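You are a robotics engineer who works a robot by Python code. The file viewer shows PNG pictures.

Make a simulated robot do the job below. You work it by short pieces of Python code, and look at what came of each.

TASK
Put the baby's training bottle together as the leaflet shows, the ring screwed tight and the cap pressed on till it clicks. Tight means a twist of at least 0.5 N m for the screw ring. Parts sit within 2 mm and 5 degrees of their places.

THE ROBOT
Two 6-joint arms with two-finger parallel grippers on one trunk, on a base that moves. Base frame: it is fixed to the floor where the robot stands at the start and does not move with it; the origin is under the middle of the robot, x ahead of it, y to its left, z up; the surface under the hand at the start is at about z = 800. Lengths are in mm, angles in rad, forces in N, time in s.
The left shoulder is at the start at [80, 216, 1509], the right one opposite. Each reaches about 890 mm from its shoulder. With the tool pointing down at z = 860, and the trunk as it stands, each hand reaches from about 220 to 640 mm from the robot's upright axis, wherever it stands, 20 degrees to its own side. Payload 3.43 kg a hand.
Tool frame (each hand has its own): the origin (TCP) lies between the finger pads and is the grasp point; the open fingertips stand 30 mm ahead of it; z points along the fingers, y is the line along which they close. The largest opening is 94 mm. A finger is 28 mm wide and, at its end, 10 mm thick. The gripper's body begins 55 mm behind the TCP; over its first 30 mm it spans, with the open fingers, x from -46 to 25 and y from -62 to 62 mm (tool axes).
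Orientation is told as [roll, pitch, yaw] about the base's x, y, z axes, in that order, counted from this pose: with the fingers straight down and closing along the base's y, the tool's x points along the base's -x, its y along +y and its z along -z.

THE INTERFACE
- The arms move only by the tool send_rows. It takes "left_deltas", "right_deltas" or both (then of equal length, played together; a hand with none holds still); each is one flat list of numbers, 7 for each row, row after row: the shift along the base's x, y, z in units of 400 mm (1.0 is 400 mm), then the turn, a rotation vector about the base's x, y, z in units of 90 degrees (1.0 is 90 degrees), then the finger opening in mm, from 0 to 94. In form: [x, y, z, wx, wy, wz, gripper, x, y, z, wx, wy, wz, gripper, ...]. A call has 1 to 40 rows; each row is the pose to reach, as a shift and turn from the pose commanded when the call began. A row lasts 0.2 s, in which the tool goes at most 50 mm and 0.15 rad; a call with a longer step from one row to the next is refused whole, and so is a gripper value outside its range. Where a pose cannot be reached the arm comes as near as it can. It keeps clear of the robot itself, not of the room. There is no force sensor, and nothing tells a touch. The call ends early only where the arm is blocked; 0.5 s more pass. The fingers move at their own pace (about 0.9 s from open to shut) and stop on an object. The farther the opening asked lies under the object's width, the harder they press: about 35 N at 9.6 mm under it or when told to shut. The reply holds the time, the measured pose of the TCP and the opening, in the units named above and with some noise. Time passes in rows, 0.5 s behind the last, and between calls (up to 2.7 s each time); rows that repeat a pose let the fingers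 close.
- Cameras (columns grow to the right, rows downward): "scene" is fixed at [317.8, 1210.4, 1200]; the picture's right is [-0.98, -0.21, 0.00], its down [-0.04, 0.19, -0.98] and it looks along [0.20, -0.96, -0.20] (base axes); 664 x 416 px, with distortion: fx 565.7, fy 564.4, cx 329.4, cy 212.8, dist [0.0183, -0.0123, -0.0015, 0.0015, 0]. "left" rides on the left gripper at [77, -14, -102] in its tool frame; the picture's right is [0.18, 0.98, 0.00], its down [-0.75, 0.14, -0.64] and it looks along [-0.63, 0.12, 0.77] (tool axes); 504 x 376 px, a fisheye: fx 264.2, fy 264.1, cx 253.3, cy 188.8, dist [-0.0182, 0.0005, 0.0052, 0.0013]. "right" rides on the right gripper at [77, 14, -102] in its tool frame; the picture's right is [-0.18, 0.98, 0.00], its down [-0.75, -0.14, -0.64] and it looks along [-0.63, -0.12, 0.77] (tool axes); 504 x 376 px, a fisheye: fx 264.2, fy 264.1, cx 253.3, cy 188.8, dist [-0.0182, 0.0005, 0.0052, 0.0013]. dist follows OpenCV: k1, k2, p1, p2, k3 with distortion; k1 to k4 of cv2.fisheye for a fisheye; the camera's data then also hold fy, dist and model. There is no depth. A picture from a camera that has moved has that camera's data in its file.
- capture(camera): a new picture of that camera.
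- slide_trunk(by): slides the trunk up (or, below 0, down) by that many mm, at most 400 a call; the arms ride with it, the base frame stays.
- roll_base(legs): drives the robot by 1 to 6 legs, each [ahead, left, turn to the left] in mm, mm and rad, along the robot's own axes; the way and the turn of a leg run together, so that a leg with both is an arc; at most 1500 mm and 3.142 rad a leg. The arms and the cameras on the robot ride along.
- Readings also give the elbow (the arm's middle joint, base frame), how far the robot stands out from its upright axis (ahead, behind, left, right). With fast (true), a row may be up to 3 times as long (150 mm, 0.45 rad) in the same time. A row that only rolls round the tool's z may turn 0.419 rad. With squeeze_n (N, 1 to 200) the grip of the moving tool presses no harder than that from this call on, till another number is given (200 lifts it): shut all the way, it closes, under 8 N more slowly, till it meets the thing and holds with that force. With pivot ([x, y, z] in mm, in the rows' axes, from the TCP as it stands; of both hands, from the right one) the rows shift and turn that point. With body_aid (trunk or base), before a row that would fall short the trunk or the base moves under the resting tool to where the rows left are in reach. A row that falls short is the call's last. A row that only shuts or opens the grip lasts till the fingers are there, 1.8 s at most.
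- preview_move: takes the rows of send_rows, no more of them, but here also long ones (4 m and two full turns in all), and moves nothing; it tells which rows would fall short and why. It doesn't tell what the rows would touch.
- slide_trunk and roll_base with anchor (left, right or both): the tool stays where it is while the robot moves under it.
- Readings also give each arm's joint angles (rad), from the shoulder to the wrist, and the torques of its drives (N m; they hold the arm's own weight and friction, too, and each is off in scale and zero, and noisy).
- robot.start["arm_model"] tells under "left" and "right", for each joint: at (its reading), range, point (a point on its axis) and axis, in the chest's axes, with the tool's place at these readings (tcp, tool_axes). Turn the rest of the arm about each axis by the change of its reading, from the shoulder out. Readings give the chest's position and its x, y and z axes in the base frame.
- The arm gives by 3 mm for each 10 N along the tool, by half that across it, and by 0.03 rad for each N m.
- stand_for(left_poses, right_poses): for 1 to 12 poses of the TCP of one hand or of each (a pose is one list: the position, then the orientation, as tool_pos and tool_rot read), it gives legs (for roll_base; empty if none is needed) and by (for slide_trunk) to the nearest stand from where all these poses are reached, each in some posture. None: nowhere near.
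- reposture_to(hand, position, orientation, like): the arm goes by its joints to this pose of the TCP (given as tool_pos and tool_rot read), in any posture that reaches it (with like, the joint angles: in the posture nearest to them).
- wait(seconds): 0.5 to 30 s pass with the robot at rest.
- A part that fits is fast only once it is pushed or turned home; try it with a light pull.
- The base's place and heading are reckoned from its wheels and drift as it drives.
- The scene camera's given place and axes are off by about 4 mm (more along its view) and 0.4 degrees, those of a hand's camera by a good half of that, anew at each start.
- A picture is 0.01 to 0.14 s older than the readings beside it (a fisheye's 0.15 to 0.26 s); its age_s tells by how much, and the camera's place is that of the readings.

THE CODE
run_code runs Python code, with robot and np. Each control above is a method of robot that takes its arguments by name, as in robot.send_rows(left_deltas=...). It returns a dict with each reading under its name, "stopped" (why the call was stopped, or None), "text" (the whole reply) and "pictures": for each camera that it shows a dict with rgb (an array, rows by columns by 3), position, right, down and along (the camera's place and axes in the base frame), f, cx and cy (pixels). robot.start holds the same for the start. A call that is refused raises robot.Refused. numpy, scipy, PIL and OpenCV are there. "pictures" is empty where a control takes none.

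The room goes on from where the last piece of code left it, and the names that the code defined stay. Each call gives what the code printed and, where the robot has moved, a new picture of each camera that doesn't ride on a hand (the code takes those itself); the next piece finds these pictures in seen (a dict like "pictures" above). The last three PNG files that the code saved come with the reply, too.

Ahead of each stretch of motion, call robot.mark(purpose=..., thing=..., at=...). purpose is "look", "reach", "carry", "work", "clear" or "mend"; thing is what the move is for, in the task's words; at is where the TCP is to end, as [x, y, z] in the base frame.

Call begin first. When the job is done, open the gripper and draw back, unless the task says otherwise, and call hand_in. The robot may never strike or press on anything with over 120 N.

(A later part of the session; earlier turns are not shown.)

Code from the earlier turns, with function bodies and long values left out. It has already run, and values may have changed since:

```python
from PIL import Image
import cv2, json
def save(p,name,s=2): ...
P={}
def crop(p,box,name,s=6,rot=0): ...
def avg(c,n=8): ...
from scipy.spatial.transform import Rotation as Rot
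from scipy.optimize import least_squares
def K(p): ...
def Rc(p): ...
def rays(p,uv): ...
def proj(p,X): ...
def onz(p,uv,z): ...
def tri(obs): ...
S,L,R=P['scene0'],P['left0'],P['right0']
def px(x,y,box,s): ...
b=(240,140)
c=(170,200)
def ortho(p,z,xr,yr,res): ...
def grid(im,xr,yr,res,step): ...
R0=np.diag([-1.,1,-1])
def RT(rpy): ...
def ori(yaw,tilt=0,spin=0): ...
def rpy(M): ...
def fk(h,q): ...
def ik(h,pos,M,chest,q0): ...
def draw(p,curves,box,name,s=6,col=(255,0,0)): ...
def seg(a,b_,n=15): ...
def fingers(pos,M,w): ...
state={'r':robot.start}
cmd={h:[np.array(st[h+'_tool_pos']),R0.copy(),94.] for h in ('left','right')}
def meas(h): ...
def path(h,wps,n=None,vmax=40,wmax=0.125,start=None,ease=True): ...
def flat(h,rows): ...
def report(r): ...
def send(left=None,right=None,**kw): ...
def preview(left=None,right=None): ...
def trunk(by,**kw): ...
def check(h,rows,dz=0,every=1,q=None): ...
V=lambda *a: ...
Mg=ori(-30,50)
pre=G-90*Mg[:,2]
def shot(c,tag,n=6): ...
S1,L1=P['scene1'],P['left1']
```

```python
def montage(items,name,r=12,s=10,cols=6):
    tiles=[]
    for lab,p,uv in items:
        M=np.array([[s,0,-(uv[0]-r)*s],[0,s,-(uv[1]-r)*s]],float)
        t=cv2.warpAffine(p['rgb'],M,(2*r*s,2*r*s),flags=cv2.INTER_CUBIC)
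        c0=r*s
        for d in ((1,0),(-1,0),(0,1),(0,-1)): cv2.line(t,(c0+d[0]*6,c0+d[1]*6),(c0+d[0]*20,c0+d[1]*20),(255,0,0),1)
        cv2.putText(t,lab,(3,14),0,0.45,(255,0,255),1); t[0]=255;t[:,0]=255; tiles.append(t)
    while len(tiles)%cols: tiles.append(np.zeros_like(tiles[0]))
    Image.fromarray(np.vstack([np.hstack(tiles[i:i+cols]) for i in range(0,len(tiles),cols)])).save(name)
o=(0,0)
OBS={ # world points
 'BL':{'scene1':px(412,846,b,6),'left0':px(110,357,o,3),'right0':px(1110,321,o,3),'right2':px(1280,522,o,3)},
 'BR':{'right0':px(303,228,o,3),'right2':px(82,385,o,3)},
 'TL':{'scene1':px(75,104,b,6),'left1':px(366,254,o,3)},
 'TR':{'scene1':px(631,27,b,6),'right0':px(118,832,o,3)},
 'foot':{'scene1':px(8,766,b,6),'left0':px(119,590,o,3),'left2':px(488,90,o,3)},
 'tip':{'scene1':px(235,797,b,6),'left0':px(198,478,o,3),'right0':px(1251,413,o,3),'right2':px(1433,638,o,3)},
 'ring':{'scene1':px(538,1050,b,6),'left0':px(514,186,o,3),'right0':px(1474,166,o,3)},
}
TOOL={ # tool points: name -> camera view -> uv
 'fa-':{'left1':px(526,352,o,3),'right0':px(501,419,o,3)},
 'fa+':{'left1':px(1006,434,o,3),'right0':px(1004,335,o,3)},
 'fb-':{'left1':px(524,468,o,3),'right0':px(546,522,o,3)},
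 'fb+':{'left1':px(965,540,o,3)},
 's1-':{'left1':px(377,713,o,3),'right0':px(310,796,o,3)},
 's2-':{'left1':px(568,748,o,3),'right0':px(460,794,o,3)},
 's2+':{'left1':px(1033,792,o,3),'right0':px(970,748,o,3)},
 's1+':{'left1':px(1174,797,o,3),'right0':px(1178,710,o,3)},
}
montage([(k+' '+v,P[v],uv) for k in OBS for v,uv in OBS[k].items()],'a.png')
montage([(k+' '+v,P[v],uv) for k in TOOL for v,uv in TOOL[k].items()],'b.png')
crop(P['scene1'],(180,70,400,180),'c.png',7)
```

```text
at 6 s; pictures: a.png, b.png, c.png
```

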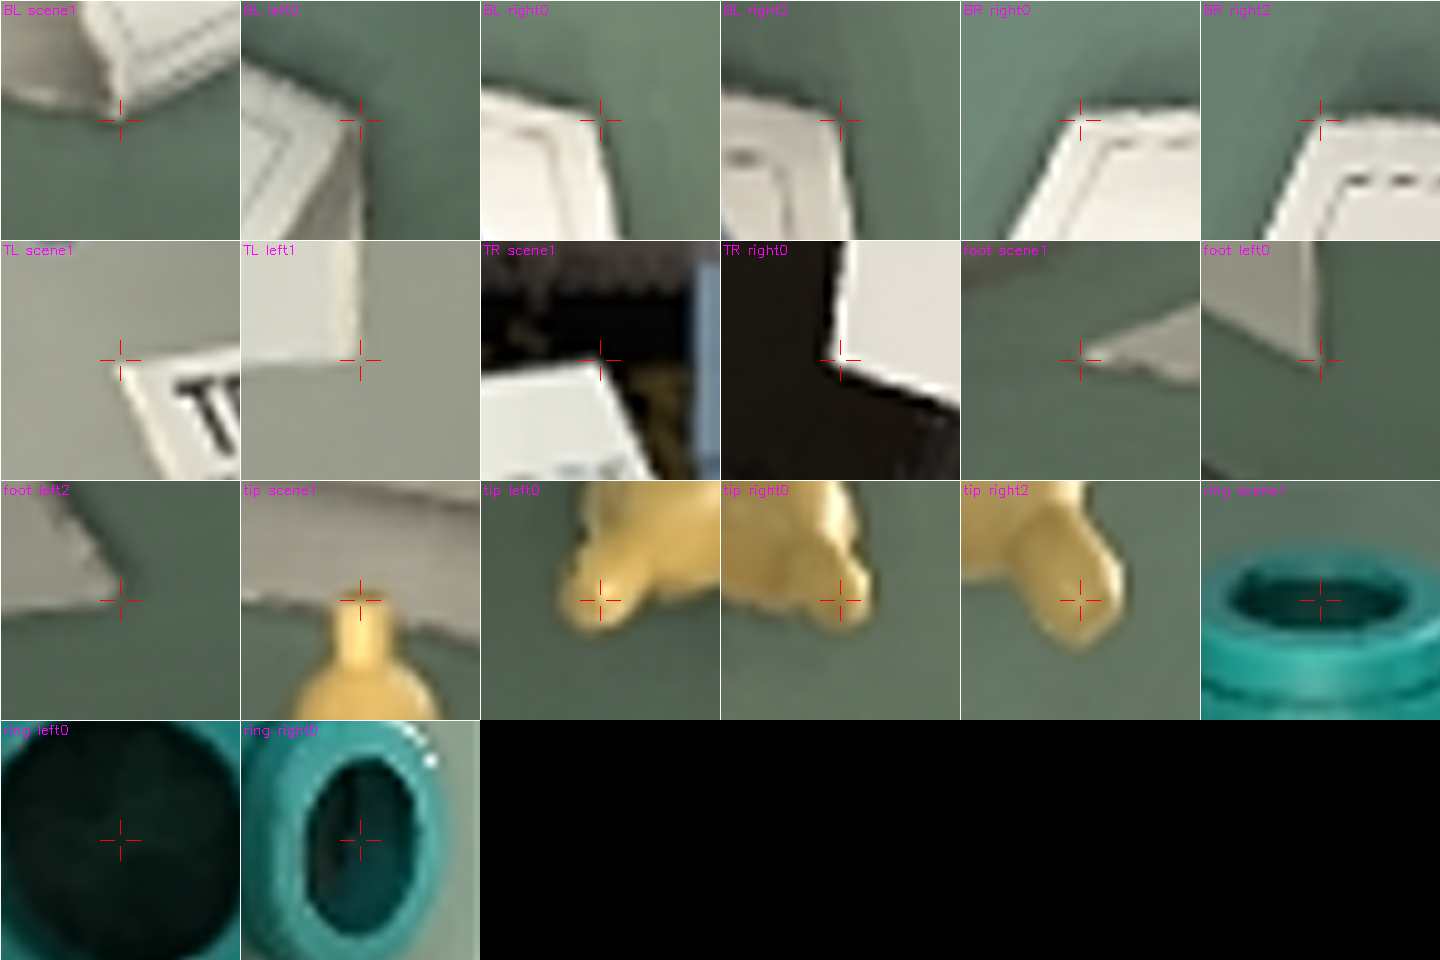

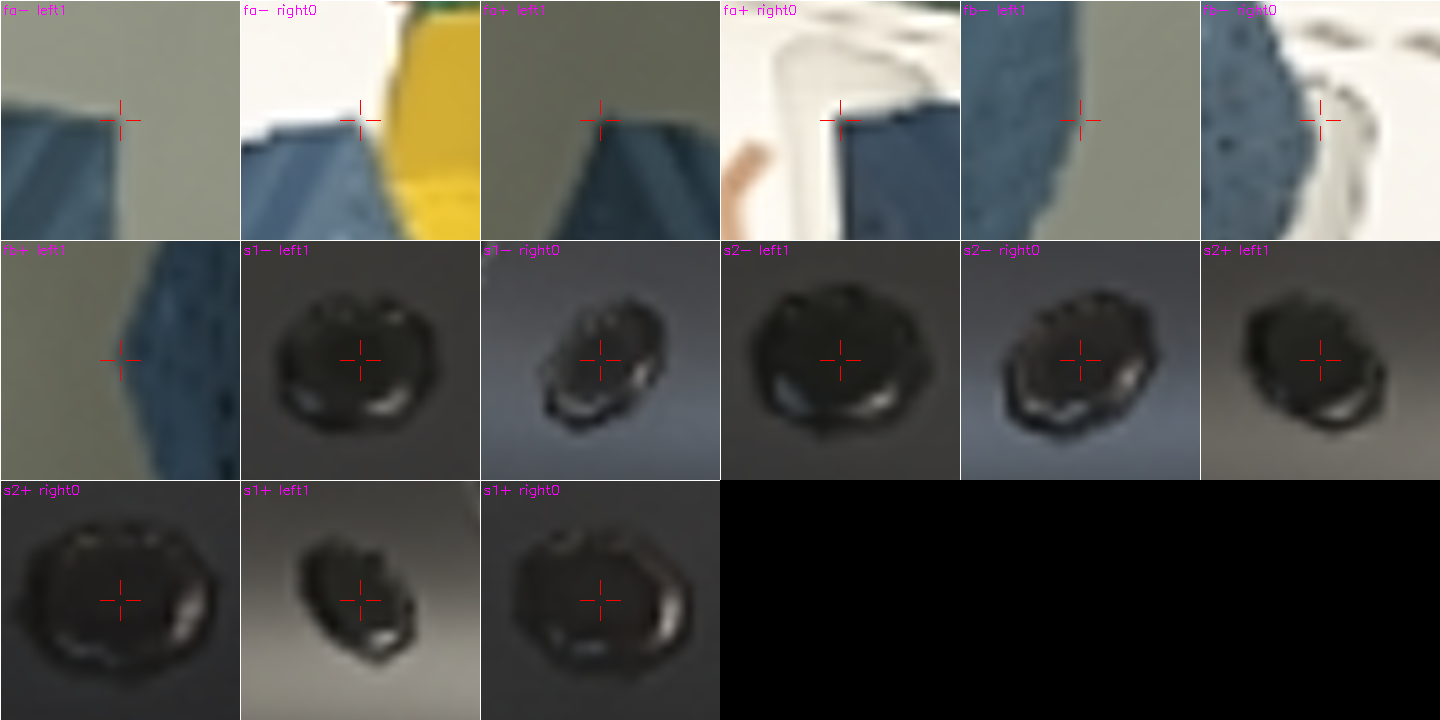

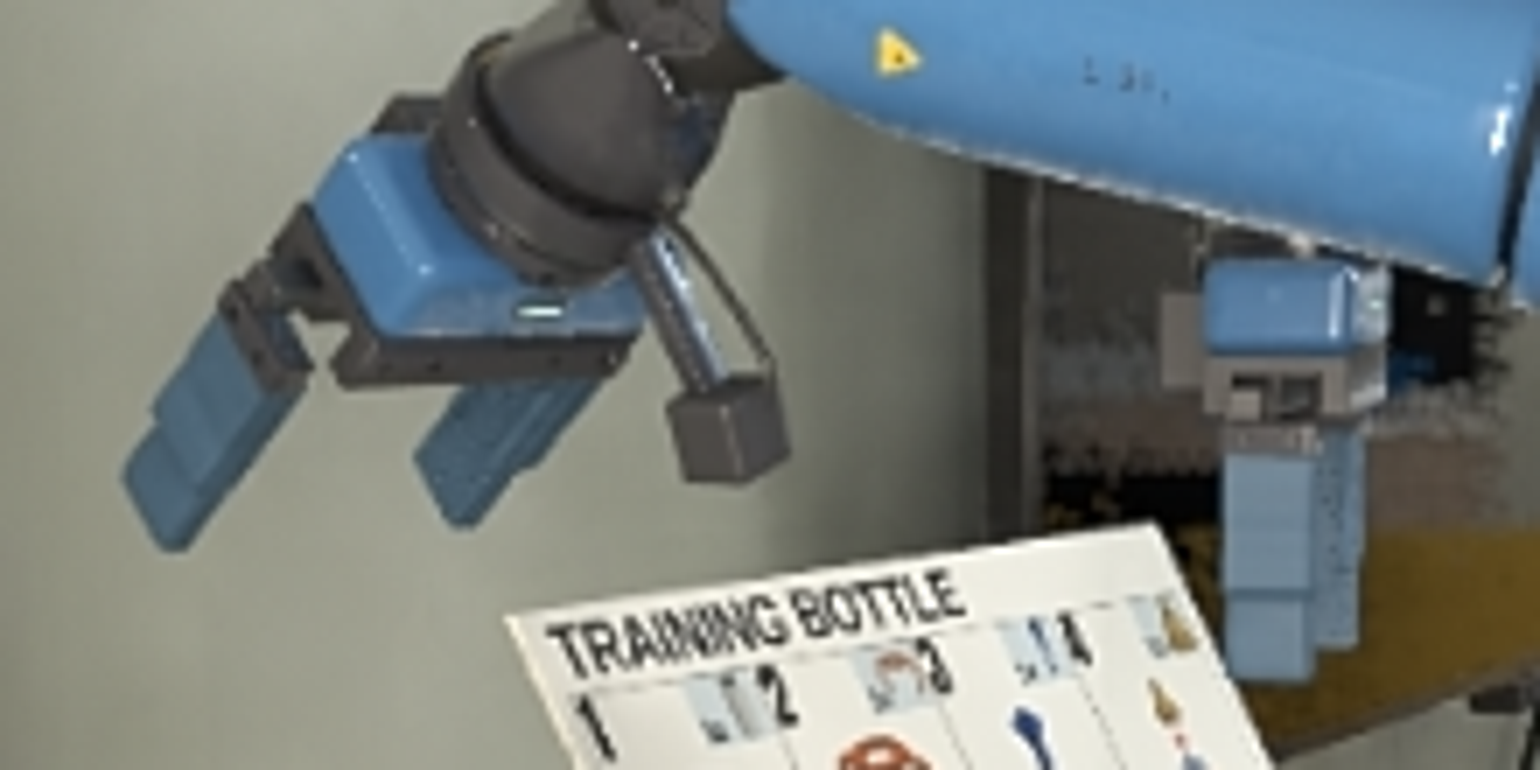

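```python
from scipy.ndimage import map_coordinates, gaussian_filter, gaussian_filter1d
PAR={}; PRI={}
def par(n,v,mu=None,sd=None):
    PAR[n]=np.array(v,float).reshape(-1)
    if sd is not None: PRI[n]=(np.array(v if mu is None else mu,float).reshape(-1),np.array(sd,float))
par('c_scene',np.zeros(6),sd=[7,7,7,4,4,7]); par('c_left',np.zeros(6),sd=[4.5,4.5,4.5,2.5,2.5,3.5]); par('c_right',np.zeros(6),sd=[4.5,4.5,4.5,2.5,2.5,3.5])
def cal(v,Q=None):
    Q=Q or PAR; p=P[v] if isinstance(v,str) else v
    e=Q['c_'+p['cam']].copy()
    if isinstance(v,str) and 'v_'+v in Q: e=e+Q['v_'+v]
    Rm=Rc(p); R2_=Rm@Rot.from_rotvec(e[:3]/1000).as_matrix()
    q=dict(p); q['position']=p['position']+Rm@e[3:]; q['right'],q['down'],q['along']=R2_.T; return q
# nominal mounts
MO={}
for h,sg in (('left',1),('right',-1)):
    p=P[h+'0']; Rm=R0.T@Rc(p); MO[h]=[V(77,-14*sg,-102),Rm]
Ml=(MO['left'][1]); Mr=MO['right'][1]; Fy=np.diag([1,-1,1.]); Fx=np.diag([-1,1,1.])
Mm=Rot.from_matrix([Ml,Fy@Mr@Fx]).mean().as_matrix(); MO['left'][1]=Mm; MO['right'][1]=Fy@Mm@Fx
np.set_printoptions(precision=4); print(Ml,Fy@Mr@Fx,sep='\n'); np.set_printoptions(precision=1)
def toolview(v,Q=None):
    Q=Q or PAR; p=dict(P[v] if isinstance(v,str) else v); h=p['cam']; p['position']=MO[h][0]; p['right'],p['down'],p['along']=MO[h][1].T
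    return cal(p,Q)
def toolpose(v):
    p=P[v] if isinstance(v,str) else v; h=p['cam']; M=Rc(p)@MO[h][1].T; return p['position']-M@MO[h][0],M
for v in ('left0','left1','left2','right0','right2'):
    t,M=toolpose(v); t2,M2=P[v]['tools'][P[v]['cam']]; print(v,t,M2.T@(t2-t),1000*Rot.from_matrix(M.T@M2).as_rotvec())
def circ(c,r,z,a0=0,a1=360,n=60):
    a=np.radians(np.linspace(a0,a1,n)); return np.c_[c[0]+r*np.cos(a),c[1]+r*np.sin(a),np.full(n,z)]
def sil(p,c,r,z0,z1,side,n=20):
    d=np.array(c[:2])-p['position'][:2]; D=np.linalg.norm(d); a=np.arctan2(-d[1],-d[0])+side*np.arccos(r/D)
    return seg([c[0]+r*np.cos(a),c[1]+r*np.sin(a),z0],[c[0]+r*np.cos(a),c[1]+r*np.sin(a),z1],n)
def azi(p,c): d=p['position'][:2]-np.array(c[:2]); return np.degrees(np.arctan2(d[1],d[0]))
def find_edge(p,curve,rng=3.,minstr=3.,chan=None):
    uv=proj(p,curve); t=np.gradient(uv,axis=0); t/=np.linalg.norm(t,axis=1)[:,None]+1e-9; nrm=np.c_[-t[:,1],t[:,0]]
    im=p['rgb'].astype(float)
    if chan is not None: im=(im@np.array(chan,float))[:,:,None]
    s=np.arange(-rng-1,rng+1.01,0.1); out=[]
    for u,n_,t_ in zip(uv,nrm,t):
        if not(2<u[0]<im.shape[1]-3 and 2<u[1]<im.shape[0]-3): continue
        prof=0
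        for k in (-.7,0,.7):
            pts=u+k*t_+np.outer(s,n_)
            prof=prof+np.stack([map_coordinates(im[:,:,ch],[pts[:,1],pts[:,0]],order=1,mode='nearest') for ch in range(im.shape[2])],1)/3
        g=np.linalg.norm(gaussian_filter1d(prof,6,axis=0,order=1,mode='nearest'),axis=1)*10
        g2=g*np.exp(-0.5*(s/(1.5*rng))**2); g2[np.abs(s)>rng]=0; i=np.argmax(g2)
        while 0<i<len(s)-1 and max(g[i-1],g[i+1])>g[i]: i+=1 if g[i+1]>g[i-1] else -1
        if g[i]>minstr and abs(s[i])<rng: out.append(u+s[i]*n_)
    return np.array(out).reshape(-1,2)
def rad(p,uv,kind,c,z):
    d=rays(p,uv); o_=p['position']
    if kind=='circ':
        X=o_+d*((z-o_[2])/d[:,2])[:,None]; return np.hypot(X[:,0]-c[0],X[:,1]-c[1])
    dd=d[:,:2]/np.linalg.norm(d[:,:2],axis=1)[:,None]; w=np.array(c[:2])-o_[:2]
    return np.abs(dd[:,0]*w[1]-dd[:,1]*w[0])
EDG={}
def val(Q,x):
    if callable(x): return x(Q)
    if isinstance(x,str): y=Q[x]; return y if len(y)>1 else y[0]
    return x
def view(v,frame,Q=None): return toolview(v,Q) if frame=='tool' else cal(v,Q)
def add_edge(name,v,kind,c,r,z,curve,rng=3,sd=0.5,frame='world',**kw):
    p=view(v,frame); uv=find_edge(p,curve,rng,**kw)
    if len(uv)<2: print('no edge',name); EDG.pop(name,None); return
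    cc,zz=val(PAR,c),val(PAR,z); f0=rad(p,uv,kind,cc,zz)
    g=np.hypot(rad(p,uv+[.1,0],kind,cc,zz)-f0,rad(p,uv+[0,.1],kind,cc,zz)-f0)/.1
    EDG[name]=dict(v=v,kind=kind,c=c,r=r,z=z,uv=uv,g=g,sd=sd*np.sqrt(max(len(uv)/5,1)),frame=frame)
def e_circ(name,v,c,r,z,a0=0,a1=360,n=30,rel=True,frame='world',**kw):
    cc=val(PAR,c); a=azi(view(v,frame),cc) if rel else 0
    add_edge(name,v,'circ',c,r,z,circ(cc,val(PAR,r),val(PAR,z),a+a0,a+a1,n),frame=frame,**kw)
def e_cyl(name,v,c,r,z0,z1,sides=(-1,1),n=12,frame='world',**kw):
    for s_ in sides: add_edge(name+str(s_),v,'cyl',c,r,0,sil(view(v,frame),val(PAR,c),val(PAR,r),z0,z1,s_,n),frame=frame,**kw)
def eres(e,Q,p): return (rad(p,e['uv'],e['kind'],val(Q,e['c']),val(Q,e['z']))-val(Q,e['r']))/e['g']
PTS={}  # name -> (view, frame, X or fn, uv, sd)
def solve(free=None,verbose=True,only=None):
    names=[n for n in PAR if free is None or n in free]; sz=[len(PAR[n]) for n in names]; off=np.r_[0,np.cumsum(sz)]
    def un(x):
        Q=dict(PAR)
        for i,n in enumerate(names): Q[n]=x[off[i]:off[i+1]]
        return Q
    pts={k:v for k,v in PTS.items() if only is None or only(k)}; edg={k:v for k,v in EDG.items() if only is None or only(k)}
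    def f(x,show=False):
        Q=un(x); out=[]; C={}
        def gv(v,fr):
            if (v,fr) not in C: C[v,fr]=view(v,fr,Q)
            return C[v,fr]
        for n in names:
            if n in PRI: out.append((Q[n]-PRI[n][0])/PRI[n][1])
        for k,(v,fr,X,uv,sd) in pts.items():
            e=(proj(gv(v,fr),val(Q,X))-np.array(uv).reshape(-1,2)); out.append(e.ravel()/sd)
            if show and (np.abs(e).max()>1.5*sd): print('  pt',k,e[np.argmax(np.abs(e).max(1))])
        for k,e in edg.items():
            r_=eres(e,Q,gv(e['v'],e['frame'])); out.append(r_/e['sd'])
            if show and (verbose>1 or abs(np.median(r_))>.4 or r_.std()>.6): print('  edge',k,len(r_),'med %.2f sd %.2f'%(np.median(r_),r_.std()))
        return np.concatenate(out)
    s=least_squares(f,np.concatenate([PAR[n] for n in names]),loss='soft_l1',f_scale=1.5,x_scale='jac',diff_step=None,max_nfev=40)
    Q=un(s.x); PAR.update({n:Q[n].copy() for n in names})
    sd=np.sqrt(np.diag(np.linalg.pinv(s.jac.T@s.jac)))
    if verbose:
        f(s.x,True)
        for i,n in enumerate(names):
            if not n.startswith(('v_','m_')): print(n,PAR[n],'+-',sd[off[i]:off[i+1]])
def show(v,box,name,s=6,curves=(),frame='world'):
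    p=view(v,frame); draw(p,curves,box,name,s)
    im=np.array(Image.open(name))
    for e in EDG.values():
        if e['v']==v:
            for u in (e['uv']-np.array(box[:2])+.5)*s-.5: cv2.circle(im,(int(u[0]*16),int(u[1]*16)),24,(255,0,255),-1,cv2.LINE_AA,4)
    Image.fromarray(im).save(name)
for k,ob in OBS.items():
    par('p_'+k,tri([(P[v],uv) for v,uv in ob.items()])[0])
    for v,uv in ob.items(): PTS[k+v]=(v,'world','p_'+k,uv,{'tip':1.0,'foot':1.0}.get(k,.7))
par('fing',[13,13,30,47],sd=[1.5,1.5,.7,.4]); par('scr',[25,-65,42,25],sd=[3,10,10,10])
TP={'fa-':lambda Q:V(Q['fing'][0],-Q['fing'][3],Q['fing'][2]),'fa+':lambda Q:V(Q['fing'][0],Q['fing'][3],Q['fing'][2]),
    'fb-':lambda Q:V(-Q['fing'][1],-Q['fing'][3],Q['fing'][2]),'fb+':lambda Q:V(-Q['fing'][1],Q['fing'][3],Q['fing'][2]),
    's1-':lambda Q:V(Q['scr'][0],-Q['scr'][2],Q['scr'][1]),'s1+':lambda Q:V(Q['scr'][0],Q['scr'][2],Q['scr'][1]),
    's2-':lambda Q:V(Q['scr'][0],-Q['scr'][3],Q['scr'][1]),'s2+':lambda Q:V(Q['scr'][0],Q['scr'][3],Q['scr'][1])}
adj={('fa-','left1'):(-.3,0),('fb-','right0'):(-.3,2.5),('fb-','left1'):(0,1),('s1-','left1'):(-.3,.3),('s1-','right0'):(.3,.4),('s2-','right0'):(0,.4),('s2+','left1'):(-.5,.2),('s1+','left1'):(-.3,0),('s1+','right0'):(0,.2),('fa+','right0'):(-.3,0)}
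for k,ob in TOOL.items():
    for v,uv in ob.items(): PTS[k+v]=(v,'tool',TP[k],np.array(uv)+adj.get((k,v),(0,0)),1.5 if k[:2]=='fb' else .5)
def tp(v,X): t,M=toolpose(v); return t+M@V(*X)
PTS['sf1']=('scene0','world',tp('left0',(0,57,29.5)),px(234,950,(270,120),7),.7)
PTS['sf2']=('scene0','world',tp('left0',(13.5,-47,29.5)),px(408,833,(270,120),7),.7)
PTS['sf3']=('scene0','world',tp('right0',(0,57,29.5)),px(640,341,(270,120),7),.7)
PTS['sf4']=('scene1','world',tp('left1',(13.5,54,29.5)),px(176,552,(180,70),7),.8)
PTS['sf5']=('scene1','world',tp('left1',(13.5,-52,29.5)),px(465,528,(180,70),7),.8)
for v in ('left0','left1','left2','right0','right2'): par('v_'+v,np.zeros(6),sd=[1,1,1,.4,.4,.4])
solve()
```

```text
[[ 0.1837 -0.7527 -0.6322]
 [ 0.983   0.1397  0.1193]
 [-0.0015 -0.6434  0.7655]]
[[ 0.1836 -0.754  -0.6306]
 [ 0.983   0.1415  0.1171]
 [ 0.001  -0.6414  0.7672]]
left0 [ 524.4  382.4 1001.6] [-0.5  1.5  0.4] [2.4 0.  0. ]
left1 [ 755.5  132.1 1130.3] [ 1.4  1.2 -0.2] [-0.4 -0.4  0.7]
left2 [755.4 132.6 951.1] [0.7 1.4 0.6] [1.  0.5 0.5]
right0 [ 517.8 -117.5 1070. ] [-0.6  0.8  0.2] [ 1.4 -1.  -1. ]
right2 [ 519.8 -118.2  894.6] [0.9 2.  1.5] [-1.4 -0.8 -1.6]
  pt tipscene1 [-0.2  1.6]
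c_scene [-5.3 -3.6  0.8 -2.3  0.7 -3.3] +- [2.4 2.5 3.6 2.6 2.5 4.2]
c_left [-0.6  0.9 -1.4 -0.6 -1.3 -2.7] +- [3.1 2.7 1.7 0.4 0.9 1.2]
c_right [-3.2  2.1 -0.7  0.8  0.1  4. ] +- [3.1 2.8 1.7 0.4 0.9 1.1]
p_BL [616.4  51.6 801.8] +- [1.2 1.  1.4]
p_BR [ 478.4 -347.1  805.7] +- [1.5 3.5 3.5]
p_TL [ 754.     8.7 1067.4] +- [3.4 5.4 2. ]
p_TR [ 616.8 -391.4 1065.8] +- [3.5 6.7 2.3]
p_foot [800.7 -16.4 799.3] +- [4.3 5.4 3.8]
p_tip [660.8 127.8 836.5] +- [1.5 1.4 1.7]
p_ring [517.4 290.  821.4] +- [1.1 1.  1.5]
fing [13.3 13.7 29.6 47.3] +- [0.8 1.  0.7 0.4]
scr [ 24.4 -63.8  38.7  21.3] +- [1.1 1.  0.7 0.4]
at 6 s; pictures: none, as the robot has not moved
```

```python
L2=cal('left2'); S1=cal('scene1')
X,e=tri([(S1,px(275,172,c,7)),(L2,px(772,482,o,3))]); print(X,e)
par('zt',[800],sd=[2]); par('bot0',X[:2]); par('rb',[28.5]); par('rn',[20.]); par('hsh',[914]); par('hb',[X[2]])
def botcurves(p,cn):
    cc=val(PAR,cn); rb,rn,zt,hs,hb=[PAR[k][0] for k in ('rb','rn','zt','hsh','hb')]
    return [sil(p,cc,rb,zt,hs,1),sil(p,cc,rb,zt,hs,-1),circ(cc,rb,zt),circ(cc,rn,hb),sil(p,cc,rn,hs,hb,1,6),sil(p,cc,rn,hs,hb,-1,6)]
show('left2',(200,0,330,180),'a.png',7,botcurves(L2,'bot0'))
show('scene1',(180,210,240,295),'b.png',14,botcurves(S1,'bot0'))
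```

```text
[822.6 104.7 931.7] [array([ 0. , -0.3]), array([ 0.3, -0.7])]
at 6 s; pictures: a.png, b.png
```

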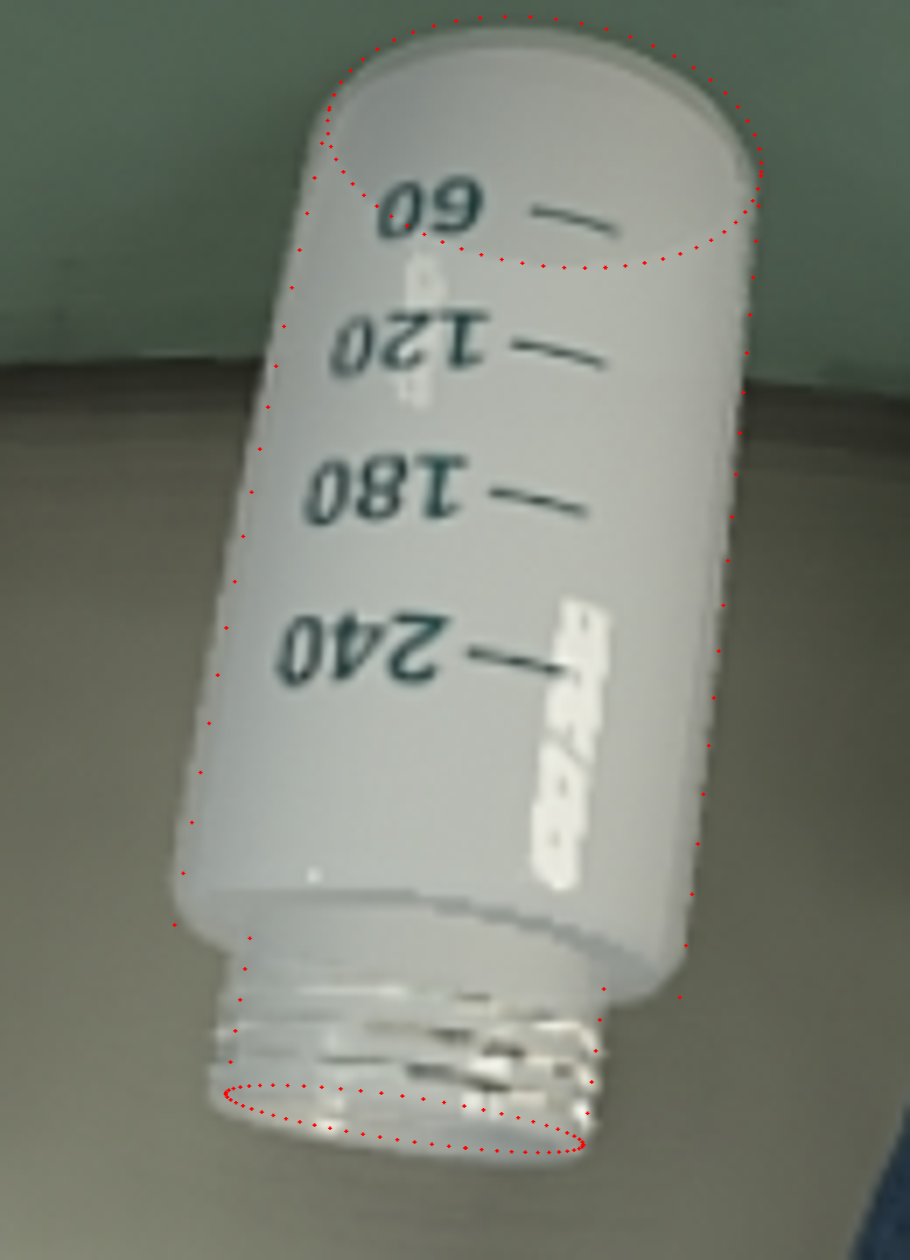

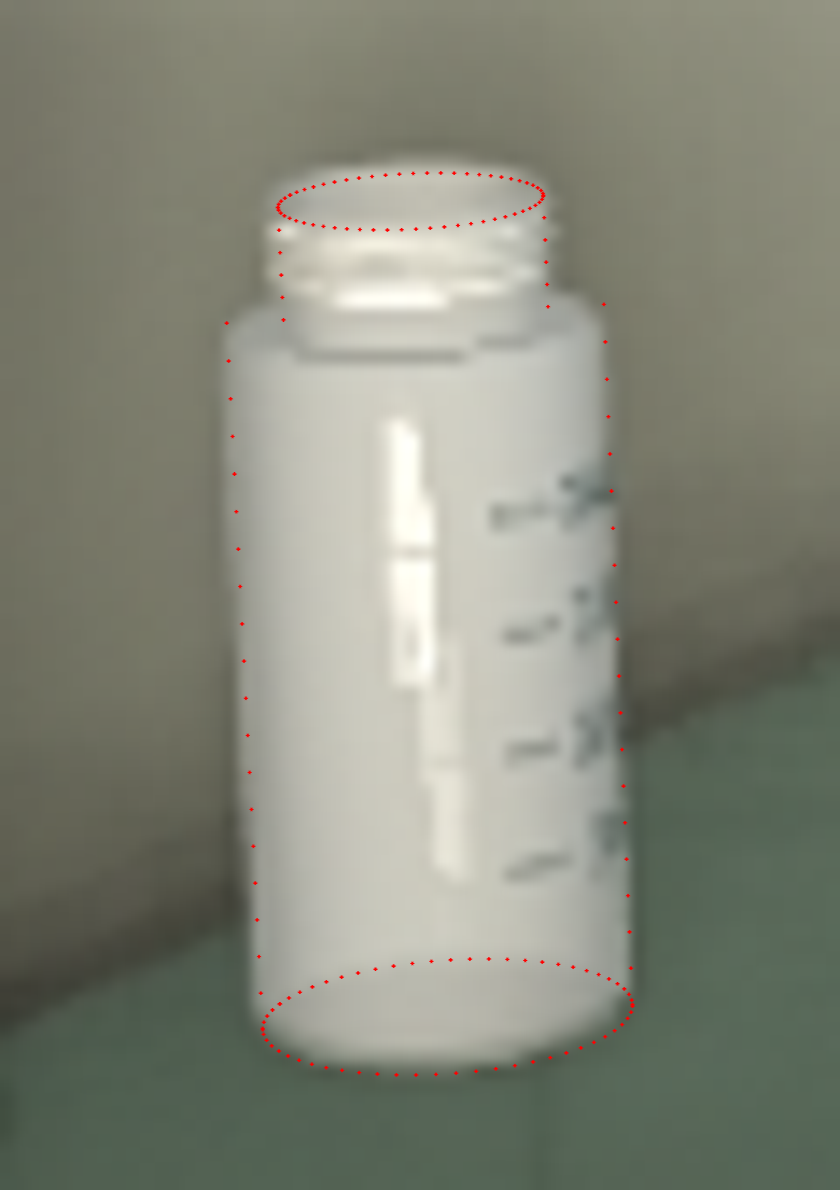

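```python
par('rbb',[27.5],sd=[2]); PAR['rb'][:]=29.2; PAR['rn'][:]=21; PAR['hb'][:]=933
for v,rg in (('left2',3),('scene1',2)):
    e_cyl('b0'+v,v,'bot0','rb',808,903,rng=rg)
    e_circ('b0bot'+v,v,'bot0','rbb','zt',-50,50,12,rng=rg)
    e_circ('b0top'+v,v,'bot0','rn','hb',120,240,12,rng=rg)
e_cyl('b0neck','left2','bot0','rn',914.5,917,n=4)
e_cyl('b0l0','left0','bot0','rb',815,895,sides=(1,),rng=3)
# cap
par('cap0',[461,-87]); par('rc',[29.5]); par('hc',[850])
X,e=tri([(cal('right0'),px(816,52,o,3)),(cal('right2'),px(877,90,o,3))]); print('cap',X,e)
PAR['cap0']=X[:2]; 
solve(free=[n for n in PAR if n not in('cap0','rc','hc','hsh')])
show('left0',(30,190,110,290),'a.png',10,botcurves(cal('left0'),'bot0'))
show('right2',(220,0,360,100),'b.png',8,[circ(PAR['cap0'],29.5,850)])
show('right0',(220,0,360,100),'c.png',8,[circ(PAR['cap0'],29.5,850)])
```

```text
cap [462.5 -84.6 840.3] [array([-0.3,  0.5]), array([ 0.7, -1. ])]
  pt tipscene1 [-0.2  1.6]
  edge b0neck1 4 med -0.15 sd 0.65
c_scene [-5.5 -2.4 -0.2 -3.2  0.5 -4.1] +- [2.2 2.3 3.  2.5 2.3 3.9]
c_left [-0.  -0.2 -0.6 -0.4 -1.4 -2. ] +- [3.  2.3 1.3 0.3 0.8 1.1]
c_right [-2.5  2.7 -0.9  0.7 -0.1  4.6] +- [3.  2.8 1.7 0.4 0.8 1. ]
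p_BL [616.1  51.4 801.5] +- [1.1 1.  1.4]
p_BR [ 478.6 -347.   805. ] +- [1.5 3.5 3.5]
p_TL [ 753.3   10.2 1067.7] +- [3.1 4.9 1.9]
p_TR [ 615.4 -388.5 1066. ] +- [3.3 6.3 2.2]
p_foot [800.1 -15.5 799.6] +- [4.2 5.2 3.8]
p_tip [660.5 127.6 836.1] +- [1.4 1.4 1.7]
p_ring [517.2 289.9 821.2] +- [1.1 1.  1.4]
fing [13.3 13.6 29.7 47.2] +- [0.8 0.9 0.7 0.3]
scr [ 24.6 -63.4  38.4  21.1] +- [1.  0.9 0.7 0.4]
zt [800.7] +- [1.2]
bot0 [823.3 103.6] +- [1.5 0.9]
rb [29.] +- [0.2]
rn [21.3] +- [0.2]
hb [932.5] +- [0.8]
rbb [27.6] +- [1.1]
at 6 s; pictures: a.png, b.png, c.png
```

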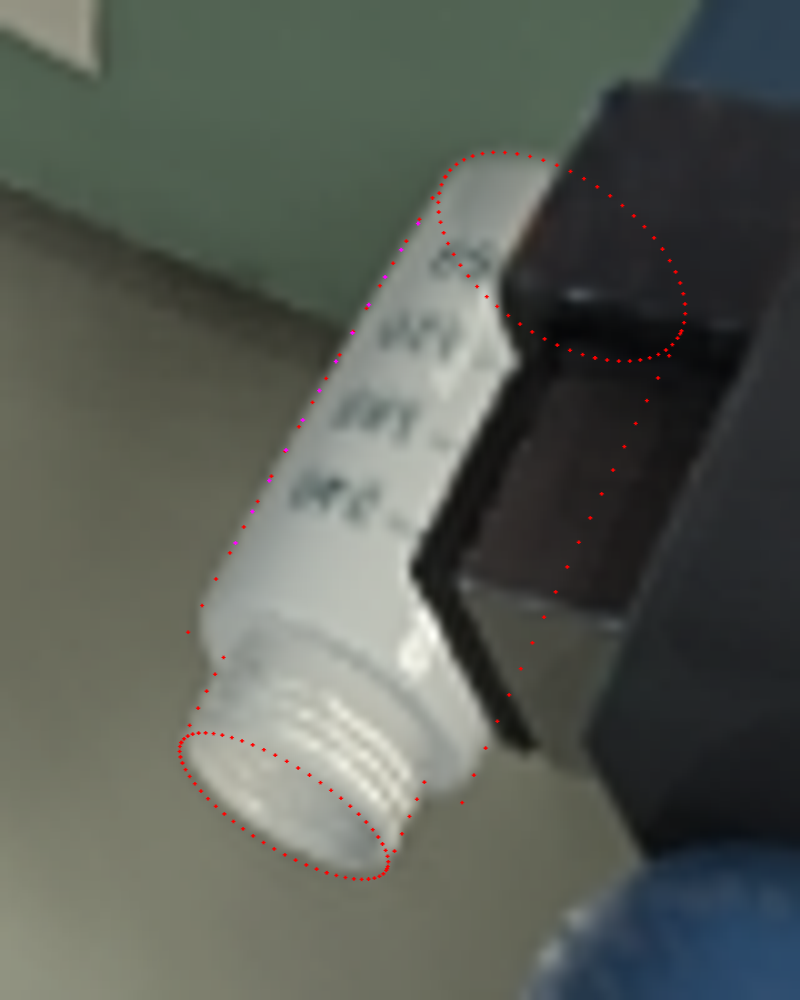

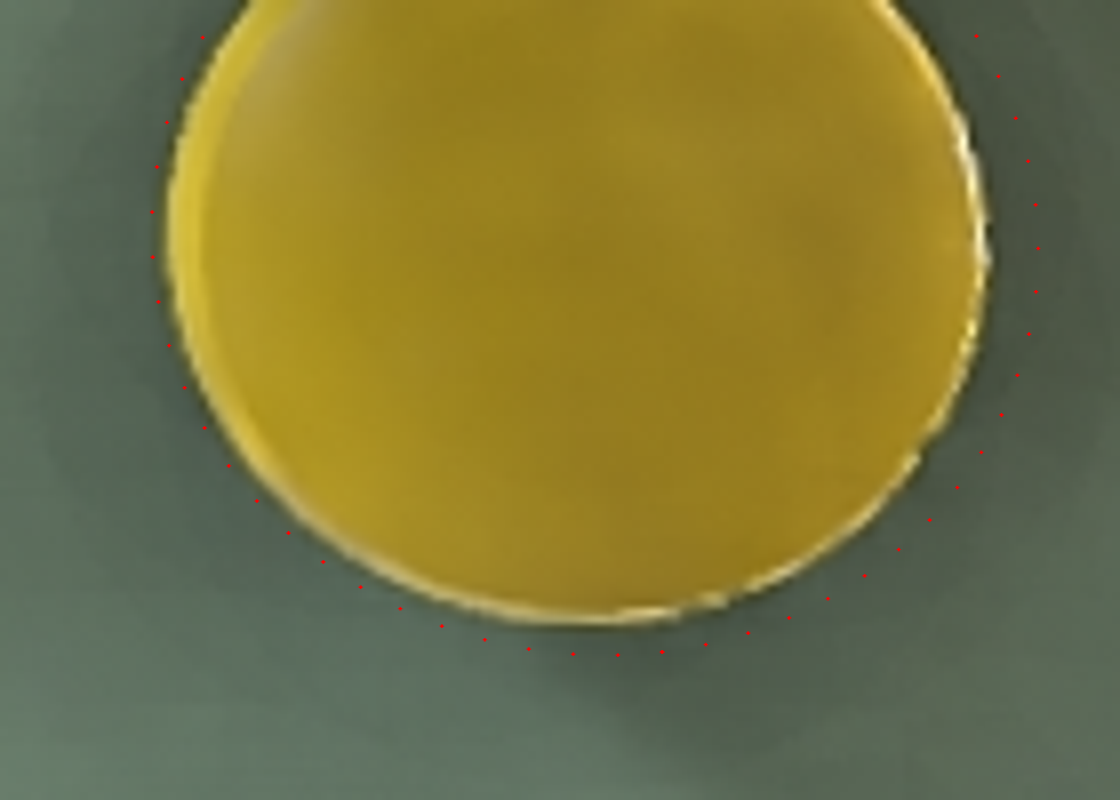

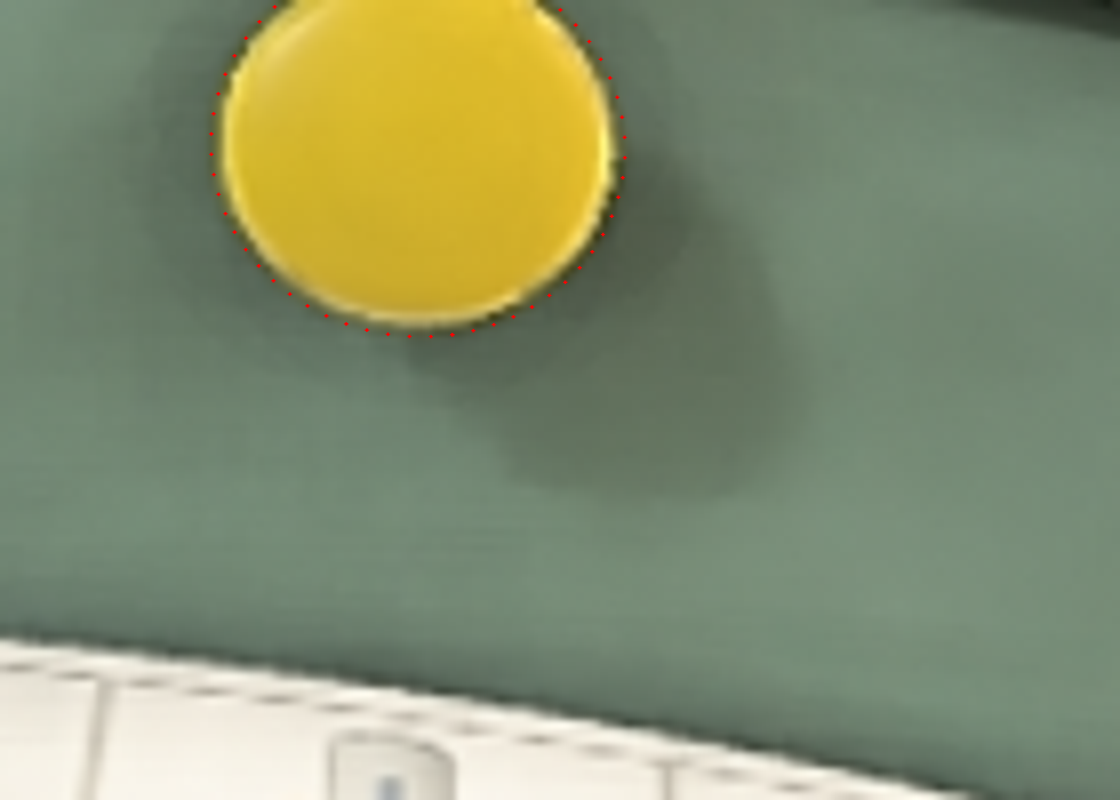

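```python
S1=cal('scene1')
print('vent base',onz(S1,px(862,985,b,6),809),'post',onz(S1,px(973,876,b,6),809),'rack corner',onz(S1,px(694,1030,b,6),800.5), onz(cal('right0'),px(1368,92,o,3),807),onz(cal('left0'),px(345,95,o,3),807))
print('vent top',tri([(S1,px(868,592,b,6)),(cal('left0'),px(70,45,o,3))]))
def box(x,y,z,st=7):
    g=[np.linspace(a,b_,max(2,int((b_-a)/st)+1)) for a,b_ in (x,y,z)]
    X=np.array(np.meshgrid(*g)).reshape(3,-1).T
    m=np.zeros(len(X),bool)
    for i,(a,b_) in enumerate((x,y,z)): m|=np.isclose(X[:,i],a)|np.isclose(X[:,i],b_)
    return X[m]
def handpts(h,w):
    sg=-1 if h=='left' else 1; out=[]
    for s_ in (-1,1):
        for bx in (box((-14,14),(w/2,w/2+10),(0,30)),box((-14,14),(w/2,w/2+15),(-70,0))): out.append(bx*[1,s_,1])
    nf=sum(map(len,out))
    out+=[box((-25,25),(-55,55),(-105,-55)),box((-46,-25),(-40,40),(-105,-55)),box((66,104),(sg*15-17,sg*15+17),(-130,-92)),seg([33,sg*5,-130],[80,sg*14,-112])]
    for z in (-110,-135,-170): out.append(circ((0,0),34,z,n=16))
    u=np.random.RandomState(0).randn(150,3); out.append(u/np.linalg.norm(u,axis=1)[:,None]*40+[0,0,-205])
    return np.vstack(out),nf
OB={'bottle':[(823.3,103.6,29,800,912),(823.3,103.6,22,912,933)],'teat':[(660.5,127.6,21,800,825),(660.5,127.6,7,825,840)],'ring':[(517,290,29,800,822)],
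    'vent':[(437,172,22,905,938),(437,172,13,800,905)],'hpost':[(410,57,34,895,912),(417,95,12,835,900),(403,19,12,835,900)],'cap':[(462,-86,29,800,851)]}
def dcyl(X,cy):
    x,y,r_,z0,z1=cy; dr=np.hypot(X[:,0]-x,X[:,1]-y)-r_; dz=np.maximum(z0-X[:,2],X[:,2]-z1)
    return np.where((dr<0)&(dz<0),np.maximum(dr,dz),np.hypot(np.maximum(dr,0),np.maximum(dz,0)))
def dleaf(X):
    A=PAR['p_BL']; u=PAR['p_BR']-A; v=PAR['p_TL']-A; lu=np.linalg.norm(u); u=u/lu; v=v-u*(u@v); lv=np.linalg.norm(v); v=v/lv
    D=X-A; return np.linalg.norm(D-np.outer(np.clip(D@u,0,lu),u)-np.outer(np.clip(D@v,0,lv),v),axis=1)
from scipy.spatial import cKDTree
def armpts(h,row,q,ch):
    p,M,g=row; q,e,J=ik(h,p,M,ch,q); X,nf=handpts(h,max(g,0)); X=X@M.T+p
    A=np.vstack([seg(J[3],J[5],14),seg(J[1],J[3],10)]); 
    return q,e,X,A
def clear(h,rows,dz=0,q=None,skip=(),held=None,other=None,w=None):
    q=q if q is not None else state['r'][h+'_joint angles']; ch=np.array(state['r']['chest position'])+[0,0,dz]
    oh='right' if h=='left' else 'left'; qo=state['r'][oh+'_joint angles']; best={}; qs=[]
    for i,row in enumerate(rows):
        if w is not None: row=[row[0],row[1],w]
        q,e,X,A=armpts(h,row,q,ch); qs.append(q)
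        if held is not None: X=np.vstack([X,held@row[1].T+row[0]])
        d={k:min(min(dcyl(X,cy).min(),dcyl(A,cy).min()-45) for cy in v) for k,v in OB.items() if k not in skip}
        d['leaf']=min(dleaf(X).min(),dleaf(A).min()-45); d['table']=min(X[:,2].min(),A[:,2].min()-45)-800.5; d['ik']=-e
        orow=other[min(i,len(other)-1)] if other else [cmd[oh][0]+[0,0,dz],cmd[oh][1],cmd[oh][2]]
        if i==0 or other: qo,_,Xo,Ao=armpts(oh,orow,qo,ch); T1,T2=cKDTree(Xo),cKDTree(Ao)
        d['other']=min(T1.query(X)[0].min(),T1.query(A)[0].min()-45,T2.query(X)[0].min()-45,T2.query(A)[0].min()-90)
        for k,v in d.items():
            if k not in best or v<best[k][0]: best[k]=(round(float(v),1),i)
    qs=np.degrees(qs); print(h,len(rows),'rows',{k:v for k,v in best.items() if v[0]<70},'q4min %.0f q6min %.0f q7 %.0f..%.0f'%(qs[:,3].min(),qs[:,5].min(),qs[:,6].min(),qs[:,6].max()))
    return q
Mg=ori(-30,50); G=V(*PAR['bot0'],893)-2*Mg[:,2]
r1=path('left',[(G,Mg,94)],vmax=25); q=clear('left',r1); preview(left=r1)
Wp=V(542,100,0); Mw=ori(-92,50); Gw=V(542,100,893)-2*Mw[:,2]
heldb=(np.vstack([circ(PAR['bot0'],29,z,n=20) for z in np.linspace(801,912,8)])-G)@Mg
r2=path('left',[(G+V(-12,8,35),Mg,0),(V(700,160,958),ori(-52,50),0),(V(585,135,950),ori(-82,50),0),(Gw+V(3,3,20),Mw,0),(Gw,Mw,0)],start=[G,Mg,0],vmax=35)
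q=clear('left',r2,q=q,skip=('bottle',),held=heldb,w=58)
OB['bottle']=[(542,100,29,800,912),(542,100,22,912,933)]
Mt=ori(-90,0)
r3=path('left',[(Gw+V(2,62,25),ori(-92,42),94),(V(610,178,925),ori(-91,22),70),(V(660.5,127.6,890),Mt,40),(V(660.5,127.6,855),Mt,40)],start=[Gw,Mw,94])
q=clear('left',r3,q=q)
```

```text
vent base [[433.5 183.7 809. ]] post [[407.9  68.7 809. ]] rack corner [[483.4 212.1 800.5]] [[484.  210.3 807. ]] [[485.8 212.  807. ]]
vent top (array([440.2, 195. , 940.9]), [array([-4. ,  0.5]), array([-2.2, -8.8])])
left 6 rows {'bottle': (14.6, 5), 'teat': (42.0, 5), 'leaf': (61.9, 0), 'table': (63.8, 5), 'ik': (-0.0, 5)} q4min 27 q6min -60 q7 -48..-34
6 rows: every row is in reach
left 15 rows {'teat': (22.5, 8), 'ring': (55.9, 14), 'vent': (30.5, 14), 'hpost': (59.7, 14), 'leaf': (60.1, 14), 'table': (0.5, 14), 'ik': (-0.0, 14)} q4min 33 q6min -106 q7 -86..-39
left 14 rows {'bottle': (17.4, 1), 'teat': (0.0, 13), 'ring': (57.9, 0), 'vent': (22.8, 2), 'hpost': (43.6, 0), 'leaf': (47.8, 13), 'table': (24.5, 13), 'ik': (-0.0, 13)} q4min 51 q6min -113 q7 -87..-81
at 6 s; pictures: scene
```

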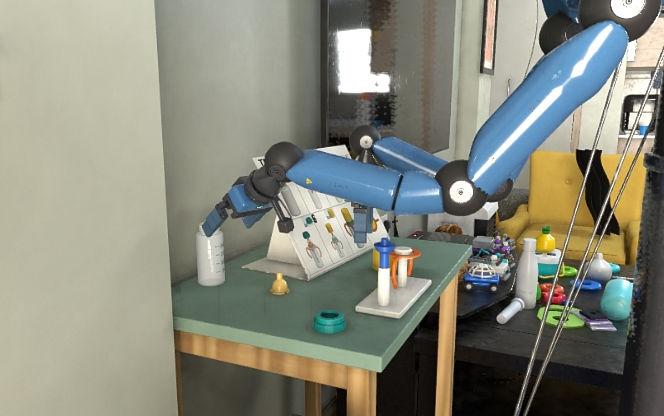

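```python
OB['bottle']=[(823.3,103.6,29,800,912),(823.3,103.6,22,912,933)]
off=cmd['left'][0]-toolpose('left2')[0]; print(off)
Gc=G+off*0.7
robot.mark(purpose='reach',thing='bottle',at=list(Gc))
r1=path('left',[(Gc,Mg,78)],vmax=25)
send(left=r1+[[Gc,Mg,78],[Gc,Mg,50]])
for c_ in ('scene','left'): shot(c_,'3')
save(P['left3'],'a.png',2)
```

```text
[-0.1  1.9 -0.2]
t 8.7 stopped None trunk [-660.0, 180.0] base [2.7, -0.7, -0.001]
left [821.9 103.7 892.8] err [-0.  -2.  -1.3] roterr(mrad) [-2.5  2.2  1.8] w 59.9 q [-0.054, 0.918, 0.0, 0.387, 0.667, -0.595, -0.89] tq [0.16, 21.4, 0.49, 7.23, 0.35, 0.72, -0.11]
right [ 518.6 -117.1  893.1] err [ 0.2 -0.5  3.3] roterr(mrad) [0. 0. 1.] w 93.9 q [-0.222, 0.309, 0.0, 1.688, 0.0, -1.997, 0.222] tq [-0.25, 13.61, 0.41, 5.8, 0.05, 0.04, 0.03]
at 9 s; pictures: scene, a.png
```

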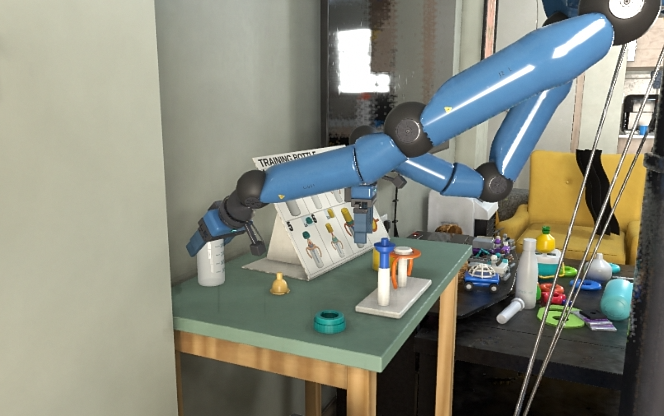

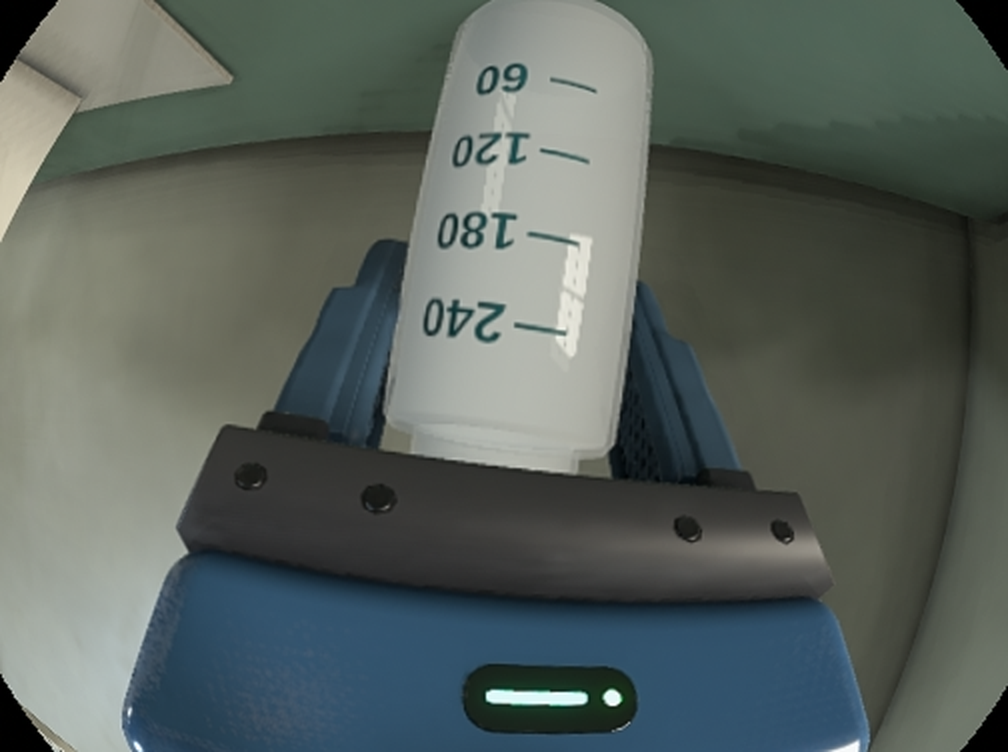

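```python
print(toolpose('left3')[0])
Gw=V(542,101,892.6)-2*Mw[:,2]
r2=path('left',[(Gc+V(-10,7,35),Mg,50),(V(700,162,962),ori(-52,50),50),(V(585,135,950),ori(-82,50),50),(Gw+V(3,3,20),Mw,50),(Gw,Mw,50)],vmax=35)
clear('left',r2,skip=('bottle',),held=heldb,w=60)
robot.mark(purpose='carry',thing='bottle',at=list(Gw))
send(left=r2)
for c_ in ('scene','left','right'): shot(c_,'4')
save(P['left4'],'a.png',2); save(P['right4'],'b.png',2); crop(P['scene4'],(250,150,450,340),'c.png',6)
```

```text
[823.5 103.5 893.5]
left 15 rows {'teat': (25.2, 8), 'ring': (55.2, 14), 'vent': (30.4, 14), 'hpost': (59.0, 14), 'leaf': (60.7, 14), 'table': (0.1, 14), 'ik': (-0.0, 14)} q4min 33 q6min -106 q7 -86..-39
t 12.1 stopped None trunk [-660.0, 180.0] base [2.7, -0.7, -0.001]
left [542.8 100.7 892.5] err [ 0.7 -1.8 -1.4] roterr(mrad) [3.7 0.5 0.9] w 59.8 q [0.089, 0.326, 0.0, 1.429, 0.888, -1.784, -1.506] tq [0.17, 13.93, -0.03, 6.71, 0.71, 0.09, -0.02]
right [ 518.7 -117.1  893. ] err [ 0.3 -0.5  3.2] roterr(mrad) [0. 0. 1.] w 93.9 q [-0.222, 0.309, 0.0, 1.688, 0.0, -1.997, 0.222] tq [-0.36, 13.56, 0.33, 5.74, 0.05, 0.02, 0.03]
at 12 s; pictures: scene, a.png, b.png, c.png
```

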